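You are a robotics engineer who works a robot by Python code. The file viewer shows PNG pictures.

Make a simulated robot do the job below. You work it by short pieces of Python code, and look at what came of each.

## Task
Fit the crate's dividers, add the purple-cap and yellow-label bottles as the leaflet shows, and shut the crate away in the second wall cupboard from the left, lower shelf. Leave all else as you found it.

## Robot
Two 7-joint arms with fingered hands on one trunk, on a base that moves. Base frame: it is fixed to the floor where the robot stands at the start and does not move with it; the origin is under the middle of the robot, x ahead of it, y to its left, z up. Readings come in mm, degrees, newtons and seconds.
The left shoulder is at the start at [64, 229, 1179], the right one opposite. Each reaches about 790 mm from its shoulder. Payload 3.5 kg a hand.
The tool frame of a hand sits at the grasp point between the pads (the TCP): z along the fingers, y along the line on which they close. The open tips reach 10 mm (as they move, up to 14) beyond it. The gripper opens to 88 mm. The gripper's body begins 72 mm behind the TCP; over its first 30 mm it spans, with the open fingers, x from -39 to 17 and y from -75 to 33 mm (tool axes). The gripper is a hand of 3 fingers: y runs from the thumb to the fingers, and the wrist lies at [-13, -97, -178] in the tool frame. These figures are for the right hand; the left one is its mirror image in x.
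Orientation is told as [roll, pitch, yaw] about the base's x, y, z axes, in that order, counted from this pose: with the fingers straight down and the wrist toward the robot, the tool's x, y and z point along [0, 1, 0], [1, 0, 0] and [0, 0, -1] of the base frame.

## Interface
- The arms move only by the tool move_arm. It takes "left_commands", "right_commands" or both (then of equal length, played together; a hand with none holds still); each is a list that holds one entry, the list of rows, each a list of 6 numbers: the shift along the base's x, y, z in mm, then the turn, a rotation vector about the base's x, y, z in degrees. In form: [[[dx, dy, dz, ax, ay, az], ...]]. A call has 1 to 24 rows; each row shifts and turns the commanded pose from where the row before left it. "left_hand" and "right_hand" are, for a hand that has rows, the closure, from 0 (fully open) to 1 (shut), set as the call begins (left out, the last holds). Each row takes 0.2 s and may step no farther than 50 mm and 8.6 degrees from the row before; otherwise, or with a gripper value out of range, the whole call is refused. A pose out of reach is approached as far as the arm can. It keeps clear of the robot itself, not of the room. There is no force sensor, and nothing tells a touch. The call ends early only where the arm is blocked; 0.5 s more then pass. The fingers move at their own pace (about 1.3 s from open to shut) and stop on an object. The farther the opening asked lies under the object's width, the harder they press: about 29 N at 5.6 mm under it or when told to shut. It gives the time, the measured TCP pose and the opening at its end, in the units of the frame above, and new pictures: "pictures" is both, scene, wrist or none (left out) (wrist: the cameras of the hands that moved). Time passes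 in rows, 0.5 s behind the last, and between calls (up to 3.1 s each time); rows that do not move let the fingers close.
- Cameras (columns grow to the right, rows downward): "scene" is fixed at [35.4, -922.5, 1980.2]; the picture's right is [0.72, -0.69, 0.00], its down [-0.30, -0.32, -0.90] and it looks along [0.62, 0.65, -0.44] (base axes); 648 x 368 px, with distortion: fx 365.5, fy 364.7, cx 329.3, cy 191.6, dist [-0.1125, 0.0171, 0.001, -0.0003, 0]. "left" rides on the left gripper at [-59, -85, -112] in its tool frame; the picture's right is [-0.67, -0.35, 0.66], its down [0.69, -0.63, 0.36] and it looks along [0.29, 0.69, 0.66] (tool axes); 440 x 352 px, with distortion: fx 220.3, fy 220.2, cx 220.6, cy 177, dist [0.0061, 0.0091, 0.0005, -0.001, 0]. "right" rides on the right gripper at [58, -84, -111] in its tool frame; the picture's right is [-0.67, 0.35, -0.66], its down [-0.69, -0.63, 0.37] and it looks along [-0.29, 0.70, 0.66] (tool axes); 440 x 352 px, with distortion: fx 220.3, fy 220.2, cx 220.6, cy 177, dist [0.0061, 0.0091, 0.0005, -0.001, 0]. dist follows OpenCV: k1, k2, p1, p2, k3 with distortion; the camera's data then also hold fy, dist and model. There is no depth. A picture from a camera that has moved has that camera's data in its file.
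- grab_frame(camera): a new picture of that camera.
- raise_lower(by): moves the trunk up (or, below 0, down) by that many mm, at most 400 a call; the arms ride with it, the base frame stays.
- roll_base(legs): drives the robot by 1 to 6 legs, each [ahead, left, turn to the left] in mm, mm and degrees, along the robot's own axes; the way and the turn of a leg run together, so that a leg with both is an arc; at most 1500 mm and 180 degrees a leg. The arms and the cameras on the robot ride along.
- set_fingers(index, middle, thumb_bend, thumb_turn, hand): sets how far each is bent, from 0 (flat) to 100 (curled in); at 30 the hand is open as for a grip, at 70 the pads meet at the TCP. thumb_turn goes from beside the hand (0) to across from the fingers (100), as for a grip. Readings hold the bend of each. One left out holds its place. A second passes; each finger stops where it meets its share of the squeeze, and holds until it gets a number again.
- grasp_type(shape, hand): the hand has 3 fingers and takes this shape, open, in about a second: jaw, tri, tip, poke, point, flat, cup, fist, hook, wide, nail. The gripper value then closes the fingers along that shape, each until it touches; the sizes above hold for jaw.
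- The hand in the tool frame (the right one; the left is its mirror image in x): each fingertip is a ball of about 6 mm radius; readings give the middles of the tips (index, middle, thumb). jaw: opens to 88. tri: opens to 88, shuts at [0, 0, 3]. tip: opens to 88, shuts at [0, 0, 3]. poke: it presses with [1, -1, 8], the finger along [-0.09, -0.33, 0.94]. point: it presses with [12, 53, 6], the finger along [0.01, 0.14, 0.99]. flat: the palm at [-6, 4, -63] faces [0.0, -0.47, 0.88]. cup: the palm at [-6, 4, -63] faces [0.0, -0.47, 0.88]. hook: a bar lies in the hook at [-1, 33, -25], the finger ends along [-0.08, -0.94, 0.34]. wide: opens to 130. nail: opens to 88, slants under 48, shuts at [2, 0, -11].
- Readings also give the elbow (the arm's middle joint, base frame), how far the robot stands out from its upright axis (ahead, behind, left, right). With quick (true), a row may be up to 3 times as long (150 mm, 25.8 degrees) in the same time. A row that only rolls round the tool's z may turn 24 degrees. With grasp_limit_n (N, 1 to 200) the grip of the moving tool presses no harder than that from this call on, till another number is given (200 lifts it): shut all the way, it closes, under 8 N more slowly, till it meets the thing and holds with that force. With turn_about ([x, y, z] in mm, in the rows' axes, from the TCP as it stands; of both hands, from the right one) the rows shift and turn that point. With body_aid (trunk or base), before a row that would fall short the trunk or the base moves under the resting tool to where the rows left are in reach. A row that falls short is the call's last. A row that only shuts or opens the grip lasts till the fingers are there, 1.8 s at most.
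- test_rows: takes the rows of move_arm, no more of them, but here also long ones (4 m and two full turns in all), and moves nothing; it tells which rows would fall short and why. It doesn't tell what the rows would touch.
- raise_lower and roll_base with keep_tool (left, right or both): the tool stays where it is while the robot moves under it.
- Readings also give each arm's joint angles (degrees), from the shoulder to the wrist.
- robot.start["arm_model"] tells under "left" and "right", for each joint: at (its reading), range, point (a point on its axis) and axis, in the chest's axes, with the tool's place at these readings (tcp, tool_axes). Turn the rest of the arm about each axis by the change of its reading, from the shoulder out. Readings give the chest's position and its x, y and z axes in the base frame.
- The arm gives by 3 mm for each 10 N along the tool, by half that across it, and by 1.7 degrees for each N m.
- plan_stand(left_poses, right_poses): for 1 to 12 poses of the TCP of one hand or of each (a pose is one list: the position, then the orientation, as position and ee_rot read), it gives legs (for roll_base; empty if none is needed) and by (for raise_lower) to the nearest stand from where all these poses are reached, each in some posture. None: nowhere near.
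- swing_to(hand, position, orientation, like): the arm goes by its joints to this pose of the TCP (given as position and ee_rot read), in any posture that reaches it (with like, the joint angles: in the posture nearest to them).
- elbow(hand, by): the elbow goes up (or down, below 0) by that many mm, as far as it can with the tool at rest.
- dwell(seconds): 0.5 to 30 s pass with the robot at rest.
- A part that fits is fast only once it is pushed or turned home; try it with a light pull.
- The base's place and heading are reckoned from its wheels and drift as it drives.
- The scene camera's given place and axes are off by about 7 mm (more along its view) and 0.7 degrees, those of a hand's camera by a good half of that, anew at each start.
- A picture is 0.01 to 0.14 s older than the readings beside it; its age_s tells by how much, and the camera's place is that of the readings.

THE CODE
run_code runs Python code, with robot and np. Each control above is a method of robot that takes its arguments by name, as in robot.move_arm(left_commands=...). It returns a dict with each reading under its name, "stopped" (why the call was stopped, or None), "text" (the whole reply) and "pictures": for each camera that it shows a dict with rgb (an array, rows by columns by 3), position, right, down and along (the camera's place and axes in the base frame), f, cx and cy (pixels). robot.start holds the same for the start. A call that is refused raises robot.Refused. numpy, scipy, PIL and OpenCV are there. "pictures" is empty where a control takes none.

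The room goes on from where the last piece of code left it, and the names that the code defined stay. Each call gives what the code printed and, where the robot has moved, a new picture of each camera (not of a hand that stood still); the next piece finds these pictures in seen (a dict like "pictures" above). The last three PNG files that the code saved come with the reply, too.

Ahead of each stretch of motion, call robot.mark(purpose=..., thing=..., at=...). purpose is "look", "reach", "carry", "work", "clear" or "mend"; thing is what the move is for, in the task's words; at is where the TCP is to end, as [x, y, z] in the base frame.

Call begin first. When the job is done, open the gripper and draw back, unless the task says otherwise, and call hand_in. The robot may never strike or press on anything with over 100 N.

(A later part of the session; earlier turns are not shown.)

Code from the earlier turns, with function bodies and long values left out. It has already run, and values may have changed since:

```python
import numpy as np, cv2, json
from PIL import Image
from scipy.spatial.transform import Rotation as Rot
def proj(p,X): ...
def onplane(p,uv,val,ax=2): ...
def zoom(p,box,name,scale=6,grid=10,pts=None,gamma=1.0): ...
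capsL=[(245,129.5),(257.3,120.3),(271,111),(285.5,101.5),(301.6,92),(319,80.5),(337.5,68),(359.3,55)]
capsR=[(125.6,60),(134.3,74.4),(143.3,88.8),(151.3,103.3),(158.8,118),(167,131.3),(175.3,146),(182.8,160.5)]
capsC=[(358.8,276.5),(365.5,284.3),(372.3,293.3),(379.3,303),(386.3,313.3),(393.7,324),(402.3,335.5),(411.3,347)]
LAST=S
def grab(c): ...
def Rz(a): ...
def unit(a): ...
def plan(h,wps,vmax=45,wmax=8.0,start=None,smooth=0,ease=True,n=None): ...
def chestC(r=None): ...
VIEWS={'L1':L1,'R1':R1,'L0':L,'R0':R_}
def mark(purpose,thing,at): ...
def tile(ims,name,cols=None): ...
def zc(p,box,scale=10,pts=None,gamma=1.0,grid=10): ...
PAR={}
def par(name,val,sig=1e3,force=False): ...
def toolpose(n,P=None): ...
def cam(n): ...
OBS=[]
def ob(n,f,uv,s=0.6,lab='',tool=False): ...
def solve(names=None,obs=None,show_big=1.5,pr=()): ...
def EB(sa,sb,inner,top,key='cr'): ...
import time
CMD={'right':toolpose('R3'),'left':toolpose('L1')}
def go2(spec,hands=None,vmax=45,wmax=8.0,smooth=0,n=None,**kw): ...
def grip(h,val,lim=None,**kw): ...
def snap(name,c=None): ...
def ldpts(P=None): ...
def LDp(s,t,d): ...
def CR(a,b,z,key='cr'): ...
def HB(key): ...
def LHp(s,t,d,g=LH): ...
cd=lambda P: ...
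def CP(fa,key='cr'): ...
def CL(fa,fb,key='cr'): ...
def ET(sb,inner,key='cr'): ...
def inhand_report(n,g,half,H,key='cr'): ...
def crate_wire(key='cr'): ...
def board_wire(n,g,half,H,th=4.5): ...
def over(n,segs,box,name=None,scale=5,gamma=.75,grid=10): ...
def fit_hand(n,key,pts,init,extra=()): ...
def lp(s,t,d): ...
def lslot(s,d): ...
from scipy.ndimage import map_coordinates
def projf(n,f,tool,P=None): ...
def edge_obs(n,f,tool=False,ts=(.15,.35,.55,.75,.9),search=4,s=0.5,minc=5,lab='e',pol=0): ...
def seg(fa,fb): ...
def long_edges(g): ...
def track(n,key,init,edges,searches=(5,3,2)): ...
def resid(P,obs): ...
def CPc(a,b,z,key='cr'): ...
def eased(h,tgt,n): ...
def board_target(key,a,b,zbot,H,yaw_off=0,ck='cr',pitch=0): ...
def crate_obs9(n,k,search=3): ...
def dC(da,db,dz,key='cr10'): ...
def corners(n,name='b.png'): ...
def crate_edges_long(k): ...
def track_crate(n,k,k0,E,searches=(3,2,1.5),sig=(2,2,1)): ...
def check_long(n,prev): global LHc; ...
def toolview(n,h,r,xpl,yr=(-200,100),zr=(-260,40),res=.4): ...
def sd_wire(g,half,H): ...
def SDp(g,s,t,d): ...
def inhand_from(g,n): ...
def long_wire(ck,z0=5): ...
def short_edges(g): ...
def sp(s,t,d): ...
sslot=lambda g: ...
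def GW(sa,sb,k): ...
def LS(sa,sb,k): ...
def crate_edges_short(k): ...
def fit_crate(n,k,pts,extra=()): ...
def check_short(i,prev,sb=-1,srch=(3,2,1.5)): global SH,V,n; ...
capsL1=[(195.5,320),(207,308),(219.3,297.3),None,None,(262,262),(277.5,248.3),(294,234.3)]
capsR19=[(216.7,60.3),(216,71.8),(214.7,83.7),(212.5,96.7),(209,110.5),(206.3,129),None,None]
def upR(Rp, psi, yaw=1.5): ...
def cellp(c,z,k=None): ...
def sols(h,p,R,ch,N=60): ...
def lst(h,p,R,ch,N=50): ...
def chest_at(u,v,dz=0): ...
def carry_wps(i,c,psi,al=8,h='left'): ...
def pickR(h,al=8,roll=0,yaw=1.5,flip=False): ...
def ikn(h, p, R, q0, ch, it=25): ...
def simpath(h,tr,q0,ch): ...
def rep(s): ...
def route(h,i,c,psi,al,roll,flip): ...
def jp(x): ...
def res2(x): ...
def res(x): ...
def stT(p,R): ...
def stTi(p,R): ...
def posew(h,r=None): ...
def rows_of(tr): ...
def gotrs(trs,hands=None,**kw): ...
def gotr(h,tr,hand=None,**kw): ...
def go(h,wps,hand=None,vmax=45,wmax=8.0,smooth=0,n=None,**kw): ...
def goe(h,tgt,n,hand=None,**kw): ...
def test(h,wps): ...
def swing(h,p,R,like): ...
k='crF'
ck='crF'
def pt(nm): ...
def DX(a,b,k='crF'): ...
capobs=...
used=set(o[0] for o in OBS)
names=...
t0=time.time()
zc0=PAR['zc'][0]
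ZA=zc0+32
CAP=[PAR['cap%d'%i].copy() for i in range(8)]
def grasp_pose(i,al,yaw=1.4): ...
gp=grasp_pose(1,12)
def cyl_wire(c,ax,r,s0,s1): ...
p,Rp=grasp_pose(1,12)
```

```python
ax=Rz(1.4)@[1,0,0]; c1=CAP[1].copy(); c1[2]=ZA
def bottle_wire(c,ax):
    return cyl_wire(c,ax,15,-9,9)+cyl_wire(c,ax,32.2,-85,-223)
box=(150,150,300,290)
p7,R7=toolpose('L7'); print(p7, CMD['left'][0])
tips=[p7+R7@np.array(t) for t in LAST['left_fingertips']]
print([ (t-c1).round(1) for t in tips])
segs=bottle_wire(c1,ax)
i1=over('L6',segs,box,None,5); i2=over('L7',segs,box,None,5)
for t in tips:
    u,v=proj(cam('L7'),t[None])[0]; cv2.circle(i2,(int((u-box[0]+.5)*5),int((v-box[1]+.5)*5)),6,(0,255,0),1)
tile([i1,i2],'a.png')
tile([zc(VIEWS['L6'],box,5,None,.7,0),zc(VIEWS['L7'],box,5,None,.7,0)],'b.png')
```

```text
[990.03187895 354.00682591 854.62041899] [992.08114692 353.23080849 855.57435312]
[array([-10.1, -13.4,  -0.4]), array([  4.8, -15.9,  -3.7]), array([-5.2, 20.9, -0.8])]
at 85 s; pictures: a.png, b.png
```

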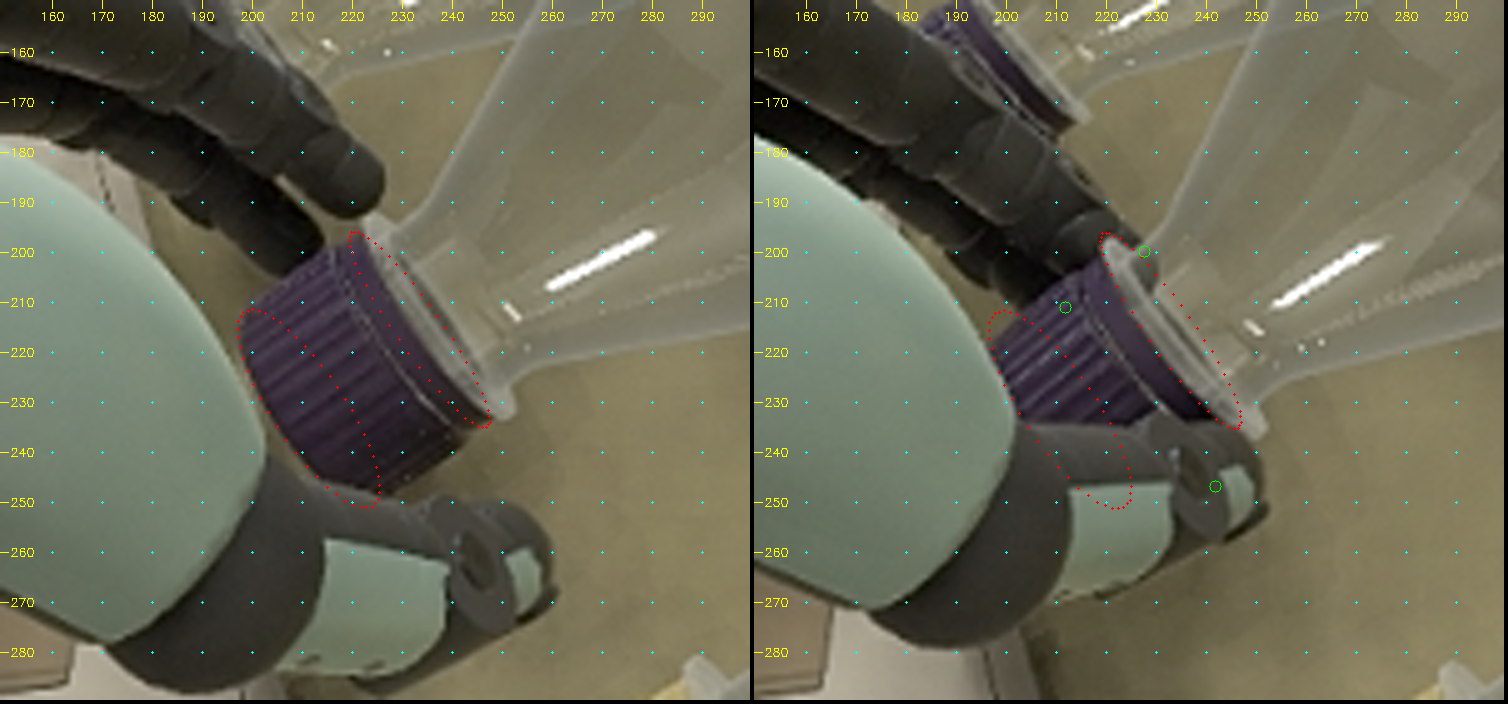

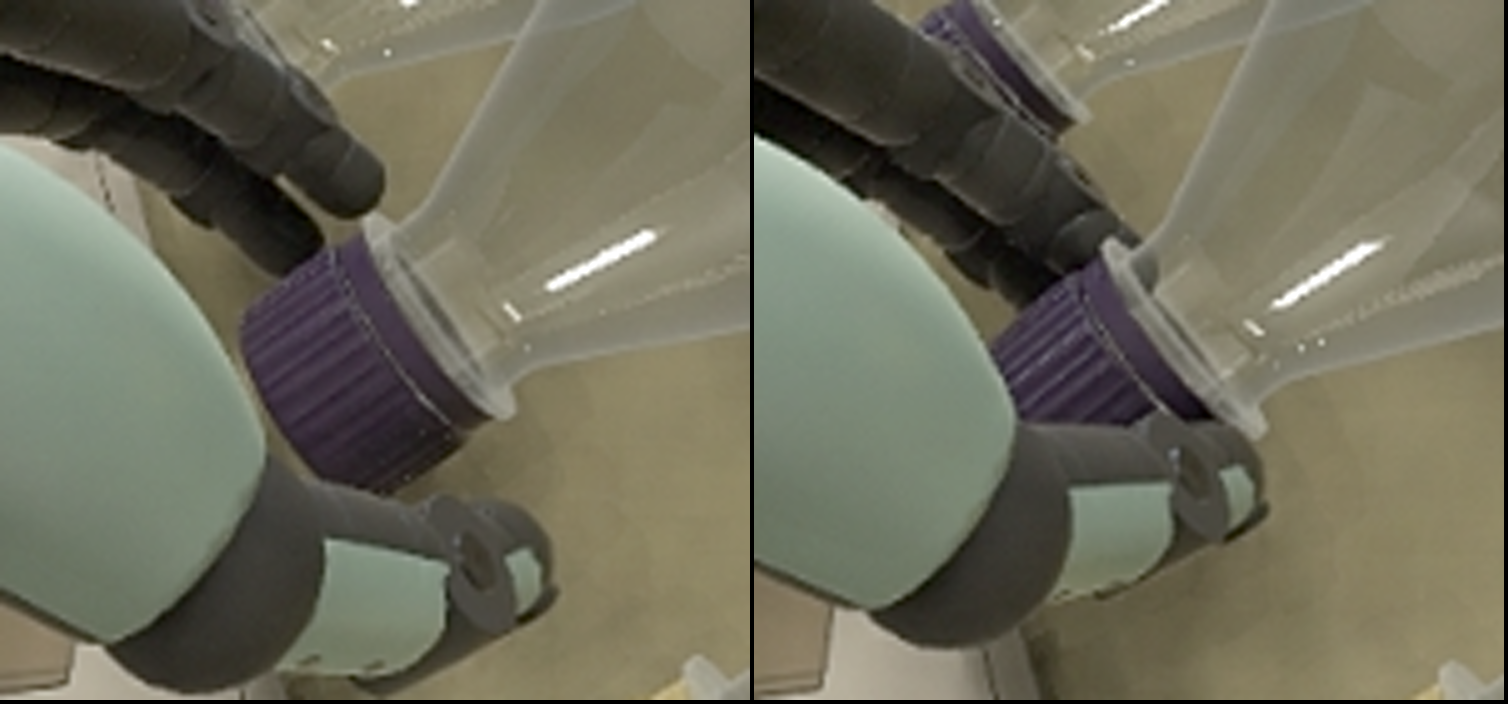

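```python
mark('carry','purple-cap bottle',cellp('FR',1049))
p,Rp=grasp_pose(1,12)
r=goe('left',(p+[-5,0,70],Rp),4)
snap('L8'); S=grab('scene')
zoom(VIEWS['L8'],(0,0,440,352),'a.png',2,0,gamma=.8)
zoom(S,(300,220,460,368),'b.png',6,0,gamma=.8)
print(r['left_fingertips'],r['left_bend'])
```

```text
t 85.9 stopped None
left C [985.8 356.  926.9] gap 19.3 z [-0.21  -0.004 -0.978] y [ 0.026 -1.    -0.002] q [67.0, 62.7, -53.0, 63.8, 155.4, -109.3, -37.7] elbow [ 744.2  489.4 1112.8]
  read-cmd [-1.2  1.6  1.3] [0.1  0.1  0.02]
[[-1.7, 14.4, 3.3], [9.2, 15.5, 1.9], [0.4, -19.8, 2.1]] [63.0, 61.0, 59.0, 100.0]
at 86 s; pictures: scene, left, a.png, b.png
```

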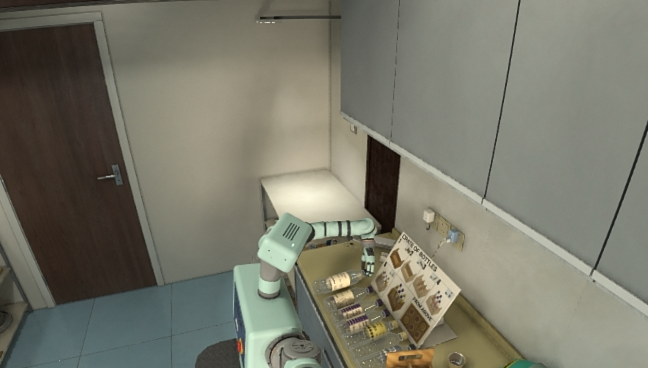

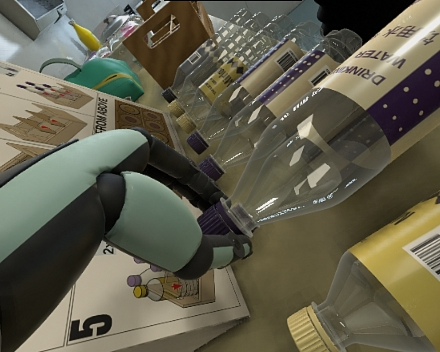

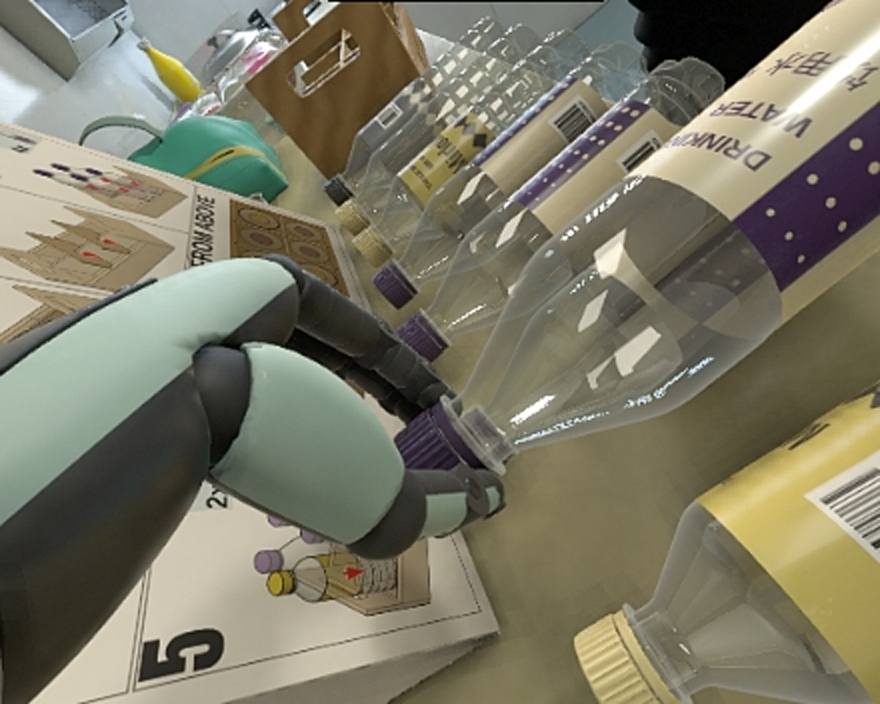

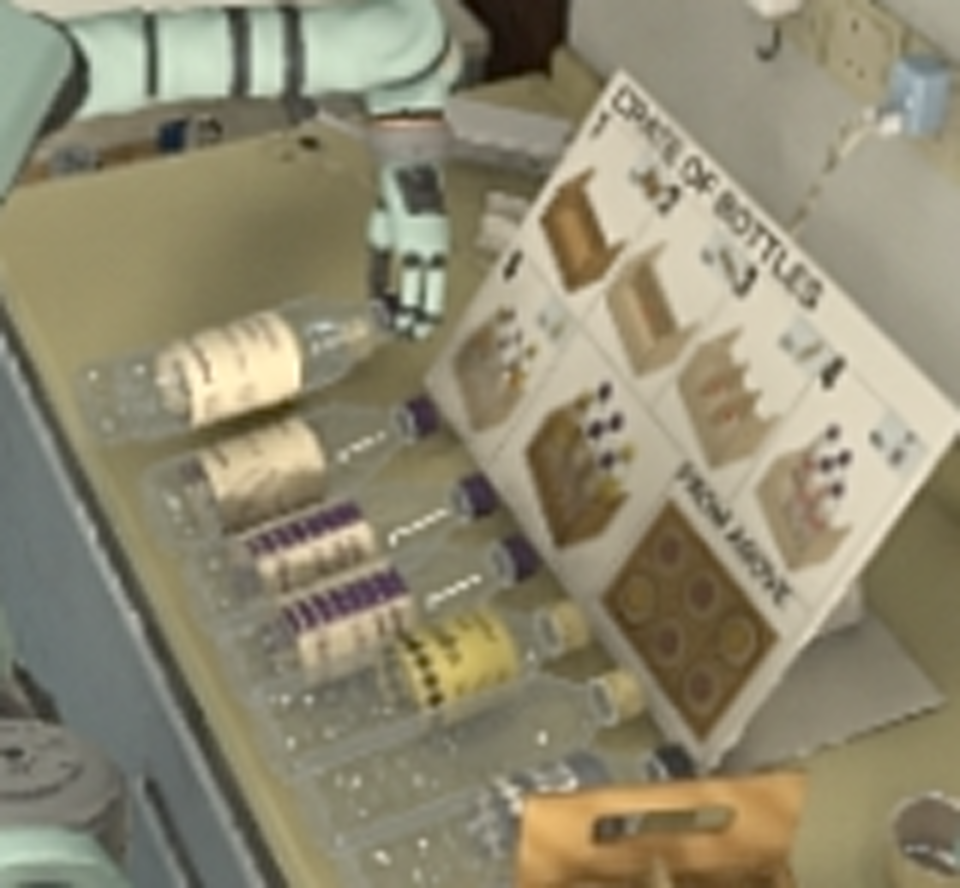

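```python
def silh(c,ax,r,s0,s1,o):
    d=c-o; d=d-ax*(d@ax); D=np.linalg.norm(d); e1=d/D; e2=np.cross(ax,e1); sn=r/D; cs=np.sqrt(1-sn*sn); out=[]
    for sg in (-1,1):
        n=-sn*e1+sg*cs*e2; out.append((c+ax*s0+r*n,c+ax*s1+r*n))
    return out
p6,R6=toolpose('L6')
ims=[]
for n in ['L6','L7','L8']:
    p,R=toolpose(n); c=p+R@(R6.T@(c1-p6)); a=R@R6.T@ax
    segs=cyl_wire(c,a,15,-9,9)+cyl_wire(c,a,32.25,-85,-150)+silh(c,a,32.25,-70,-220,cam(n)['position'])
    ims.append(over(n,segs,(180,0,440,270),None,3))
tile(ims,'a.png',2)
```

```text
at 86 s; pictures: a.png
```

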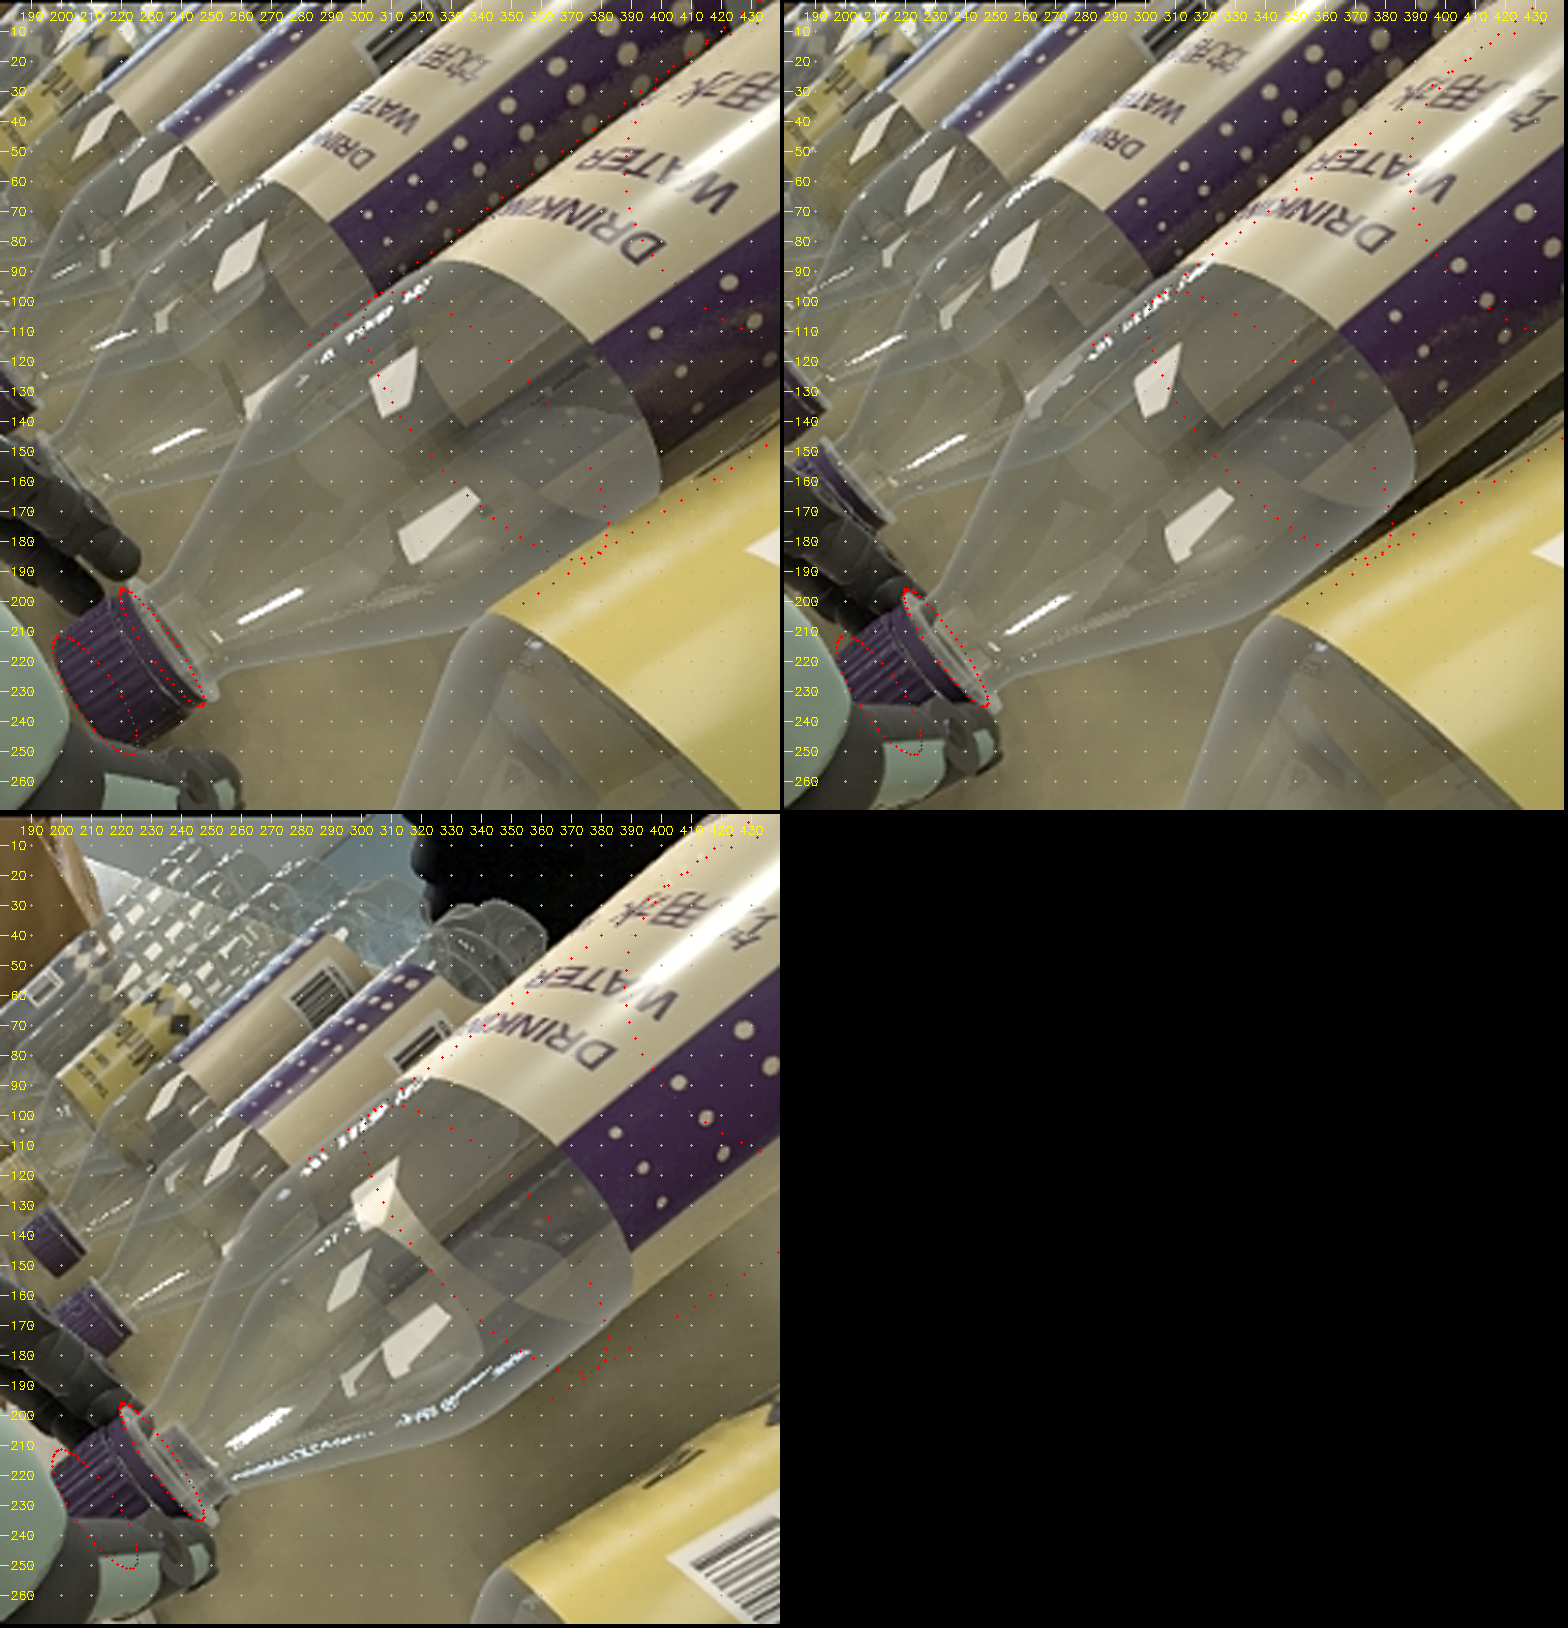

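```python
from scipy.optimize import least_squares
def find_edges(n,P,T,search=4,minc=8):
    im=VIEWS[n]['rgb'].astype(float); c=cam(n); uv=proj(c,P); uv2=proj(c,P+T*.5); out=[]
    for j,(a,b) in enumerate(zip(uv,uv2)):
        if not(5<a[0]<im.shape[1]-6 and 5<a[1]<im.shape[0]-6): continue
        tg=unit(b-a); nm=np.array([-tg[1],tg[0]])
        k=np.arange(-search-1,search+1.01,.25); al=np.arange(-2,2.1,1)
        pts=a+k[:,None,None]*nm+al[None,:,None]*tg
        v=np.stack([map_coordinates(im[...,q],[pts[...,1],pts[...,0]],order=1,mode='nearest') for q in range(3)],-1).mean(1)
        g=np.linalg.norm(v[6:]-v[:-6],axis=1); kk=k[3:-3]
        i=int(np.argmax(g*np.exp(-.5*(kk/(search*1.2))**2)))
        if g[i]<minc or i<2 or i>len(g)-3: continue
        lo,hi=max(0,i-4),min(len(g),i+5); w=np.clip(g[lo:hi]-.6*g[i],0,None); off=(kk[lo:hi]*w).sum()/w.sum()
        out.append((j,a+off*nm,nm))
    return out
def ring(c,ax,r,s,o,fr):
    # visible half of a ring, fr in -1..1
    cc=c+ax*s; d=o-cc; d=d-ax*(d@ax); D=np.linalg.norm(d); e1=d/D; e2=np.cross(ax,e1); m=np.arccos(r/D); t=np.array(fr)*m
    return cc+r*(np.cos(t)[:,None]*e1+np.sin(t)[:,None]*e2), -np.sin(t)[:,None]*e1+np.cos(t)[:,None]*e2
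def contour(c,ax,o,B,parts):
    Ps=[];Ts=[]
    for pt in parts:
        if pt[0]=='ring':
            P,T=ring(c,ax,B[pt[1]],B[pt[2]],o,np.linspace(*pt[3]))
        else:
            a,b=silh(c,ax,B[pt[1]],0,1,o)[pt[2]]; s=np.linspace(*pt[3]); P=a+s[:,None]*ax; T=np.tile(ax,(len(s),1))
        Ps.append(P);Ts.append(T)
    return np.vstack(Ps),np.vstack(Ts)
def draw_pts(n,P,box,scale,obs=None,gamma=.75):
    im=zc(VIEWS[n],box,scale,None,gamma,10).copy()
    for u,v in proj(cam(n),P): cv2.circle(im,(int((u-box[0]+.5)*scale),int((v-box[1]+.5)*scale)),2,(255,0,0),-1)
    if obs:
        for j,(u,v),nm in obs: cv2.circle(im,(int((u-box[0]+.5)*scale),int((v-box[1]+.5)*scale)),2,(0,255,0),-1)
    return im
B=dict(R=32.25,lt=-97.,lb=-160.,rc=15.,cb=-8.)
def fitb(views,c0,a0,B,free=(),sc=(1.5,1.5,1.5),sa=10,searches=(8,4,2.5),ref=None,verbose=True):
    # views: {name:parts}; c0,a0 in counter frame (the same in all views)
    e1=unit(np.cross(a0,[0.1,1,0.1])); e2=np.cross(a0,e1); B=dict(B)
    def mod(x):
        Bb=dict(B)
        for k,f in enumerate(free): Bb[f]=B[f]+x[5+k]
        return c0+x[:3],unit(a0+np.radians(x[3])*e1+np.radians(x[4])*e2),Bb
    x=np.zeros(5+len(free))
    for se in searches:
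        c,a,Bb=mod(x); O={}
        for n,parts in views.items():
            P,T=contour(c,a,cam(n)['position'],Bb,parts); O[n]=find_edges(n,P,T,se)
        cams={n:cam(n) for n in views}
        def res(x):
            c,a,Bb=mod(x); r=[x[:3]/np.array(sc),x[3:5]/sa,x[5:]/5]
            for n,parts in views.items():
                P,T=contour(c,a,cams[n]['position'],Bb,parts); uv=proj(cams[n],P)
                r.append(np.array([(uv[j]-q)@nm/.5 for j,q,nm in O[n]]))
            return np.concatenate(r)
        s=least_squares(res,x,loss='soft_l1'); x=s.x
    c,a,Bb=mod(x); r=s.fun[5+len(free):]*.5
    cov=np.linalg.inv(s.jac.T@s.jac)
    if verbose: print('dc',x[:3].round(1),'ax',a.round(4),'n',len(r),'med',np.median(abs(r)).round(2),'sd',np.sqrt(np.diag(cov)).round(2),{f:round(Bb[f],1) for f in free})
    return c,a,Bb,O
o=cam('L6')['position']
parts=[('ring','R','lt',(-.85,.85,16)),('sil','R',0,(-102,-155,8)),('sil','R',1,(-102,-155,8)),('sil','rc',0,(-6,6,4)),('sil','rc',1,(-6,6,4)),('ring','rc','cb',(-.7,.7,7))]
P,T=contour(c1,ax,o,B,parts)
im=draw_pts('L6',P,(180,0,440,270),4)
for j,(u,v) in enumerate(proj(cam('L6'),P)): cv2.putText(im,str(j),(int((u-180)*4),int(v*4)),0,.4,(0,255,255),1)
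Image.fromarray(im).save('a.png')
```

```text
at 86 s; pictures: a.png
```

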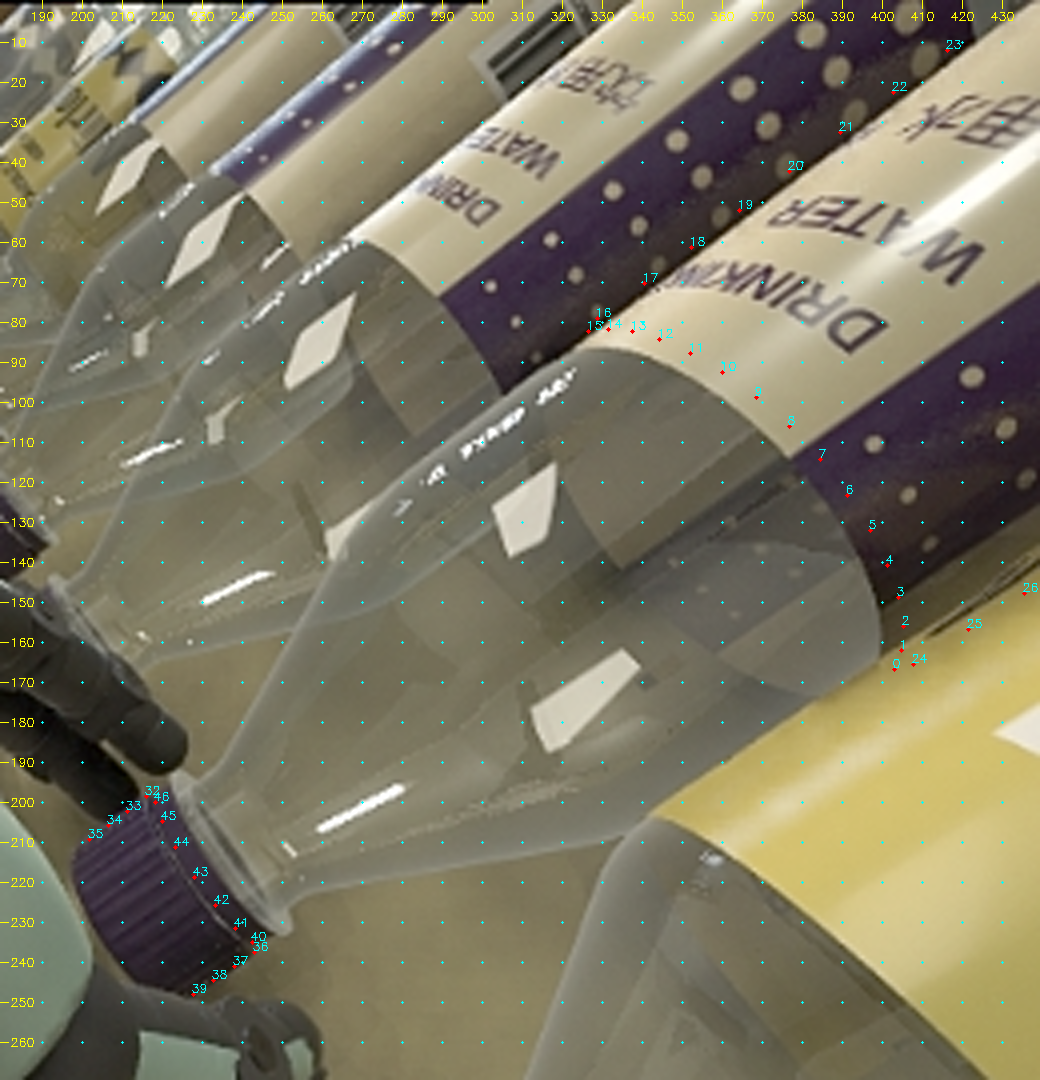

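```python
B.update(lt=-93.,cb=-9.5)
parts6=[('ring','R','lt',(-.75,.8,16)),('sil','R',0,(-100,-155,8)),('sil','rc',0,(-6,6,4)),('sil','rc',1,(-6,6,4)),('ring','rc','cb',(-.7,.7,7))]
c_,a_,B6,O=fitb({'L6':parts6},c1,ax,B,free=('lt','R','cb'),sc=(.7,.7,.5),sa=.7,searches=(4,3,2))
P,T=contour(c_,a_,cam('L6')['position'],B6,parts6); i1=draw_pts('L6',P,(180,0,440,270),3,O['L6'])
parts8=[('ring','R','lt',(-.8,.8,16)),('sil','R',0,(-100,-155,8)),('sil','R',1,(-75,-115,6)),('sil','rc',0,(-6,4,4)),('ring','rc','cb',(-.4,.7,7))]
p8,R8=toolpose('L8'); c8=p8+R8@(R6.T@(c_-p6)); a8=R8@R6.T@Rz(3)@a_
c8,a8,B8,O=fitb({'L8':parts8},c8,a8,B6,sc=(1.5,1.5,1.5))
P,T=contour(c8,a8,cam('L8')['position'],B8,parts8); i2=draw_pts('L8',P,(180,0,440,270),3,O['L8'])
tile([i1,i2],'a.png')
print('in tool',R8.T@(c8-p8),R8.T@a8,'nominal',R6.T@ax)
```

```text
dc [-0.1  0.2  0.3] ax [0.9998 0.0214 0.0023] n 39 med 0.16 sd [0.69 0.35 0.53 0.46 0.4  0.77 0.44 0.73] {'lt': np.float64(-95.0), 'R': np.float64(31.1), 'cb': np.float64(-11.2)}
dc [2.1 3.8 1.2] ax [0.993  0.1166 0.0197] n 41 med 0.17 sd [0.14 0.52 0.56 0.37 0.44] {}
in tool [ 5.90719218 -3.16494984 -1.66124286] [ 0.96935745 -0.09287683 -0.22742038] nominal [ 9.77728756e-01 -8.92232487e-04 -2.09870635e-01]
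at 86 s; pictures: a.png
```

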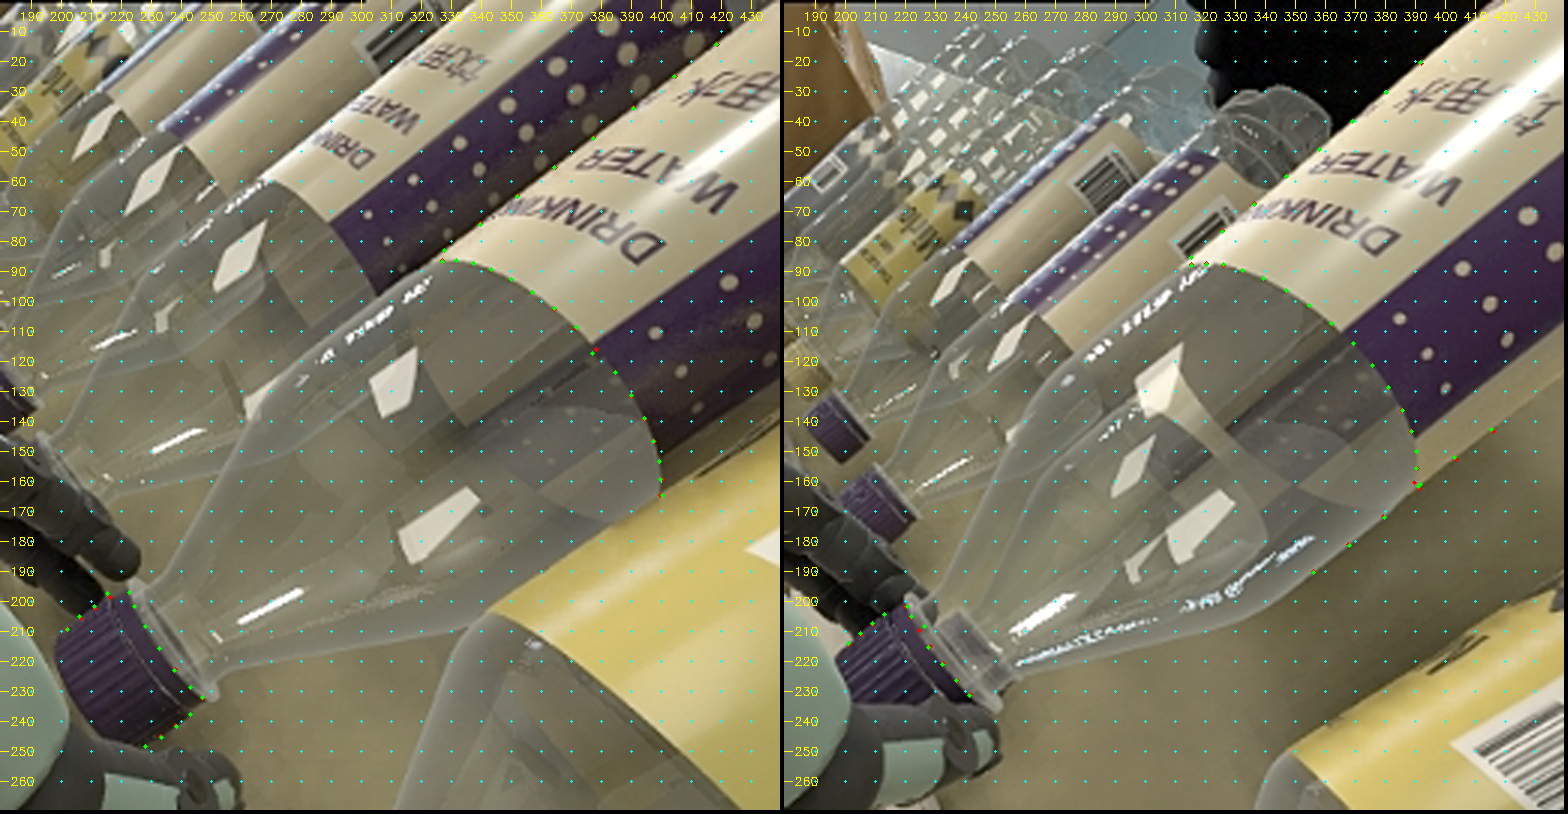

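```python
HOLD=dict(c=R8.T@(c8-p8),a=R8.T@a8); BP=dict(B6); LB=223.
def align(a,b):
    v=np.cross(a,b); s=np.linalg.norm(v); return np.eye(3) if s<1e-9 else Rot.from_rotvec(v/s*np.arctan2(s,a@b)).as_matrix()
def holdpose(cap,Rn,H=None,axw=(0,0,1.)):
    H=H or HOLD; R=align(Rn@H['a'],np.array(axw,float))@Rn; return np.array(cap,float)-R@H['c'],R
def lowest(p,R,H=None):
    H=H or HOLD; c=p+R@H['c']; a=R@H['a']; b=c-LB*a; dn=np.array([0,0,-1.]); dn=dn-a*(dn@a); n=np.linalg.norm(dn)
    return b+(32*dn/n if n>1e-3 else 0),b
def toCr(X,k=None):
    cr=PAR[k or ck]; d=Rz(-cr[2])@(np.array(X,float)-[cr[0],cr[1],0]); return d
Ru=upR(Rp,-30); top=holdpose(cellp('FR',1200),Ru)
pc,Rc_=CMD['left']
mid=(np.array([930,120,1170.]),Rot.from_rotvec(.55*Rot.from_matrix(top[1]@Rc_.T).as_rotvec()).as_matrix()@Rc_)
mid2=(np.array([890,-120,1215.]),Rot.from_rotvec(.85*Rot.from_matrix(top[1]@Rc_.T).as_rotvec()).as_matrix()@Rc_)
tr=plan('left',[mid,mid2,top],start=CMD['left'],smooth=2)
for p,R in tr:
    lo,b=lowest(p,R); print(p.round(0),'low',lo.round(0),'bottom in crate',toCr(b).round(0))
s=simpath('left',tr,LAST['left_joint angles'],chestC()); print(rep(s)); print(s['Q'].round(0))
r=robot.test_rows(left_commands=[rows_of(tr)]); print(r['text'][:400])
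```

```text
[987. 353. 926.] low [772. 330. 889.] bottom in crate [-285.  510.  921.]
[985. 346. 933.] low [771. 325. 891.] bottom in crate [-285.  504.  923.]
[980. 325. 955.] low [770. 309. 897.] bottom in crate [-285.  488.  929.]
[973. 296. 986.] low [769. 287. 906.] bottom in crate [-283.  465.  938.]
[ 966.  267. 1016.] low [771. 264. 916.] bottom in crate [-278.  443.  946.]
[ 959.  237. 1047.] low [776. 239. 927.] bottom in crate [-270.  420.  956.]
[ 952.  208. 1078.] low [783. 214. 938.] bottom in crate [-260.  397.  966.]
[ 944.  179. 1108.] low [791. 188. 952.] bottom in crate [-248.  373.  977.]
[ 937.  150. 1139.] low [802. 161. 967.] bottom in crate [-233.  350.  990.]
[ 930.  117. 1164.] low [813. 129. 979.] bottom in crate [-217.  322. 1000.]
[ 923.   79. 1178.] low [823.  91. 983.] bottom in crate [-199.  288. 1002.]
[ 916.   36. 1186.] low [833.  48. 983.] bottom in crate [-181.  249. 1000.]
[ 909.   -6. 1194.] low [843.   5. 985.] bottom in crate [-161.  210.  999.]
[ 902.  -48. 1201.] low [853. -38. 988.] bottom in crate [-141.  171. 1000.]
[ 895.  -90. 1209.] low [864. -82. 992.] bottom in crate [-121.  131. 1002.]
[ 888. -132. 1212.] low [ 872. -127.  993.] bottom in crate [-102.   91. 1000.]
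[ 881. -174. 1209.] low [ 878. -171.  990.] bottom in crate [-85.  50. 995.]
[ 874. -216. 1203.] low [ 883. -215.  985.] bottom in crate [-69.   9. 988.]
[ 868. -258. 1198.] low [ 888. -260.  980.] bottom in crate [-53. -33. 982.]
[ 863. -288. 1195.] low [ 892. -292.  978.] bottom in crate [-41. -62. 978.]
[ 861. -299. 1194.] low [ 862. -297.  977.] bottom in crate [-37. -73. 977.]
err 0 marg 10(j5) q6min 60 step 10 trav 439 q0 [66, 61, -51, 63, 154, -111, -37] qe [103, -2, -54, 87, 50, -60, -18] elb [812, 134, 1166]
[[  66.   61.  -51.   63.  154. -111.  -37.]
 [  65.   62.  -48.   67.  153. -110.  -35.]
 [  63.   64.  -44.   75.  150. -106.  -34.]
 [  62.   66.  -40.   85.  147. -101.  -33.]
 [  63.   67.  -36.   93.  143.  -96.  -32.]
 [  64.   67.  -34.  100.  140.  -92.  -30.]
 [  66.   66.  -32.  105.  136.  -88.  -29.]
 [  69.   65.  -30.  109.  133.  -86.  -27.]
 [  73.   63.  -29.  113.  129.  -83.  -25.]
 [  77.   60.  -30.  115.  123.  -81.  -23.]
 [  81.   55.  -31.  117.  116.  -79.  -20.]
 [  84.   49.  -34.  118.  108.  -77.  -17.]
 [  88.   43.  -37.  118.   99.  -76.  -14.]
 [  91.   37.  -40.  117.   91.  -75.  -13.]
 [  94.   30.  -42.  115.   84.  -75.  -12.]
 [  96.   24.  -45.  111.   76.  -73.  -12.]
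 [  97.   17.  -47.  107.   69.  -72.  -13.]
 [  99.   10.  -50.  101.   62.  -69.  -14.]
 [ 100.    4.  -52.   94.   56.  -65.  -17.]
 [ 102.   -1.  -53.   89.   51.  -61.  -18.]
 [ 103.   -2.  -54.   87.   50.  -60.  -18.]]
every row is in reach
left fingertips at the last pose, as now bent (base frame): [[661.0, -629.0, 1189.0], [660.0, -633.0, 1200.0], [687.0, -609.0, 1194.0]]
at 86 s; pictures: scene
```

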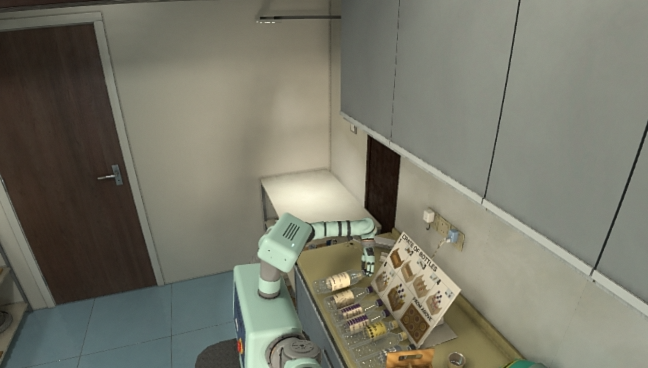

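```python
def Rmix(R0,R1,f): return Rot.from_rotvec(f*Rot.from_matrix(R1@R0.T).as_rotvec()).as_matrix()@R0
def carry_tr(top,start=None,zm=1215,smooth=2):
    pc,R0=start or CMD['left']; pt,R1=top
    w=[(pc+[-10,-15,85],Rmix(R0,R1,.12)),(np.r_[(pc+(pt-pc)*.42)[:2],zm-40],Rmix(R0,R1,.55)),(np.r_[(pc+(pt-pc)*.75)[:2],zm],Rmix(R0,R1,.87)),top]
    return plan('left',w,start=(pc,R0),smooth=smooth)
tr=carry_tr(top)
print([lowest(p,R)[0].round(0).astype(int).tolist() for p,R in tr])
s=simpath('left',tr,LAST['left_joint angles'],chestC()); print(rep(s))
assert s['err']<2 and len(tr)<=25
r=gotr('left',tr)
snap('L9'); snap('R38')
zoom(VIEWS['L9'],(0,0,440,352),'a.png',2,0,gamma=.8); zoom(VIEWS['R38'],(0,0,440,352),'b.png',2,0,gamma=.8)
print(r['left_fingertips'],r['left_bend'])
```

```text
[[772, 330, 889], [772, 330, 895], [771, 330, 912], [771, 321, 930], [773, 298, 940], [776, 266, 946], [782, 233, 952], [788, 199, 959], [797, 165, 967], [807, 129, 977], [818, 92, 985], [829, 51, 987], [841, 8, 986], [853, -36, 987], [866, -80, 990], [877, -125, 993], [884, -170, 991], [887, -214, 986], [890, -259, 981], [892, -292, 978], [862, -297, 977]]
err 0 marg 10(j5) q6min 61 step 9 trav 429 q0 [66, 61, -51, 63, 154, -111, -37] qe [102, -3, -53, 87, 50, -61, -20] elb [811, 132, 1160]
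t 91.0 stopped None
left C [ 862.8 -297.4 1193.6] gap 19.5 z [ 0.856 -0.465 -0.227] y [-0.493 -0.865 -0.089] q [105.4, 0.4, -56.4, 88.2, 49.6, -58.4, -14.2] elbow [ 814.4  143.9 1179.9]
  read-cmd [ 1.2  0.7 -0. ] [-0.2   0.11  0.28]
[[-6.3, 14.0, 2.6], [10.2, 16.7, 2.3], [0.3, -19.3, 2.0]] [62.0, 60.0, 60.0, 100.0]
at 91 s; pictures: scene, left, a.png, b.png
```

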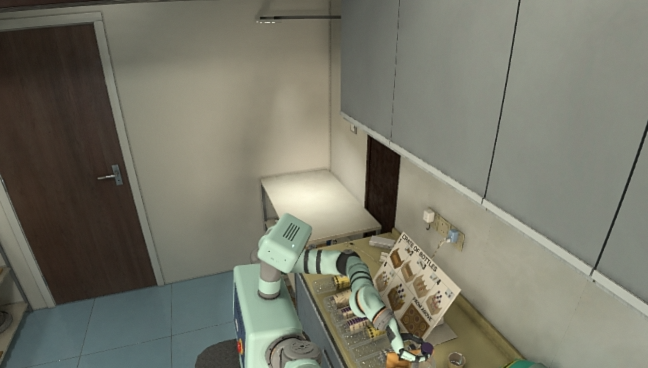

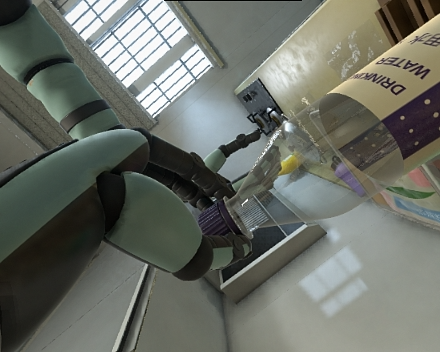

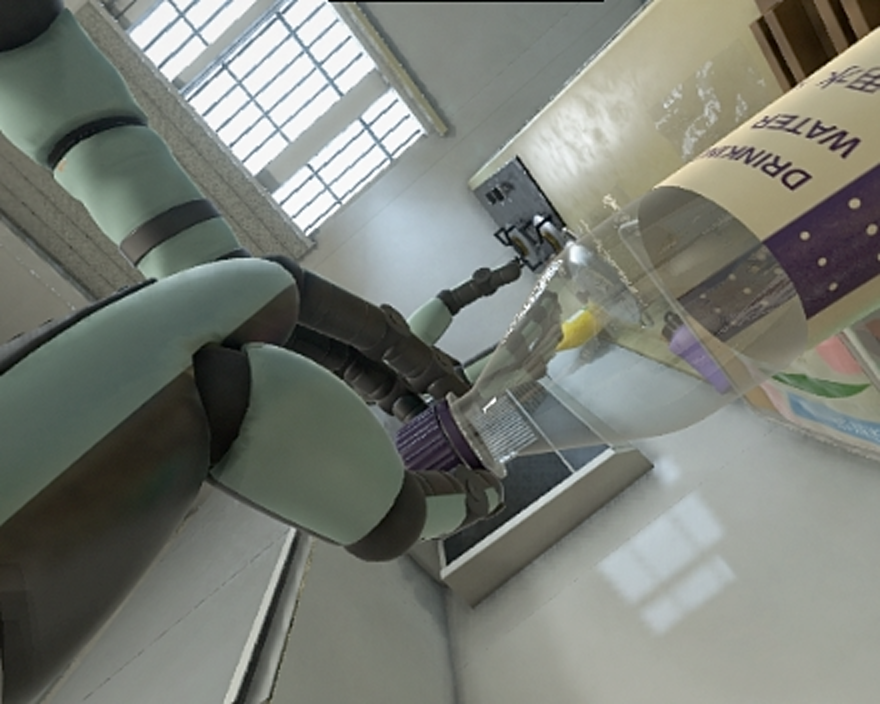

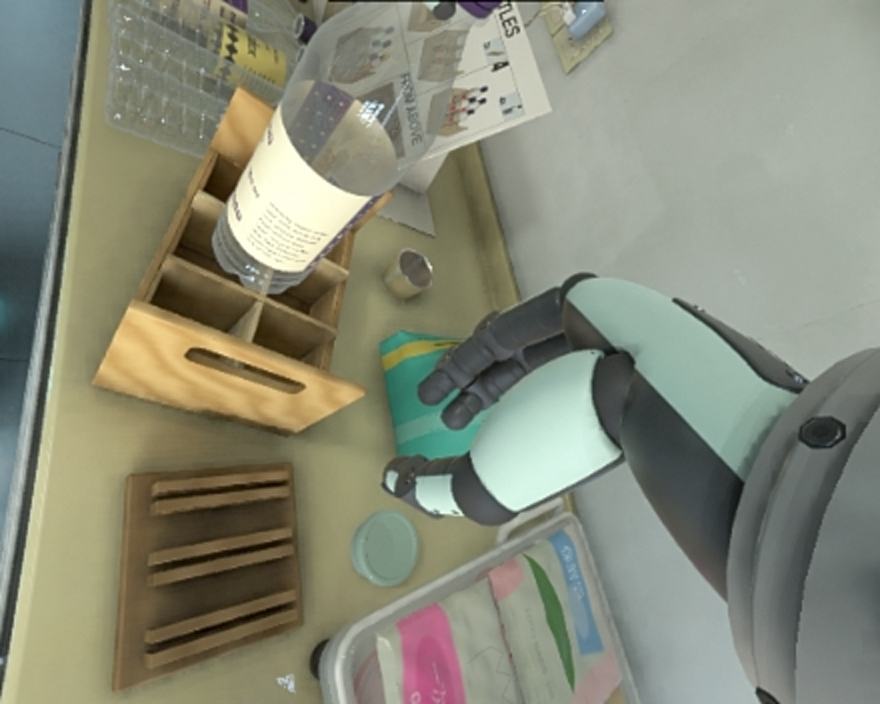

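```python
p9,R9=toolpose('L9'); c9=p9+R9@HOLD['c']; a9=R9@HOLD['a']
c9,a9,_,O=fitb({'L9':parts8},c9,a9,BP,sc=(1.5,1.5,1.5),searches=(12,6,3,2.5))
P,T=contour(c9,a9,cam('L9')['position'],BP,parts8); i1=draw_pts('L9',P,(180,0,440,270),3,O['L9'])
print(c9,a9,'bottom',toCr(c9-LB*a9),'in tool',R9.T@(c9-p9),R9.T@a9)
partsR=[('ring','R','lt',(-.8,.8,12)),('ring','R','lb',(-.8,.8,12)),('sil','R',0,(-100,-155,8)),('sil','R',1,(-100,-155,8))]
P,T=contour(c9,a9,cam('R38')['position'],BP,partsR); i2=draw_pts('R38',P,(40,0,260,220),4)
tile([i1,i2],'a.png')
over('R38',crate_wire(ck),(40,0,260,220),'b.png',4)
```

```text
dc [ 6.5  0.3 -1.2] ax [ 0.0676 -0.0485  0.9965] n 33 med 0.51 sd [0.29 0.62 0.17 0.3  0.59] {}
[ 868.68202977 -295.30744986 1198.19134823] [ 0.06762897 -0.04848088  0.99653195] bottom [-48.19731992 -63.29169811 975.96472354] in tool [ 5.69942188 -6.54385193  4.03113061] [ 0.98599585 -0.08020442 -0.14621709]
at 91 s; pictures: a.png, b.png
```

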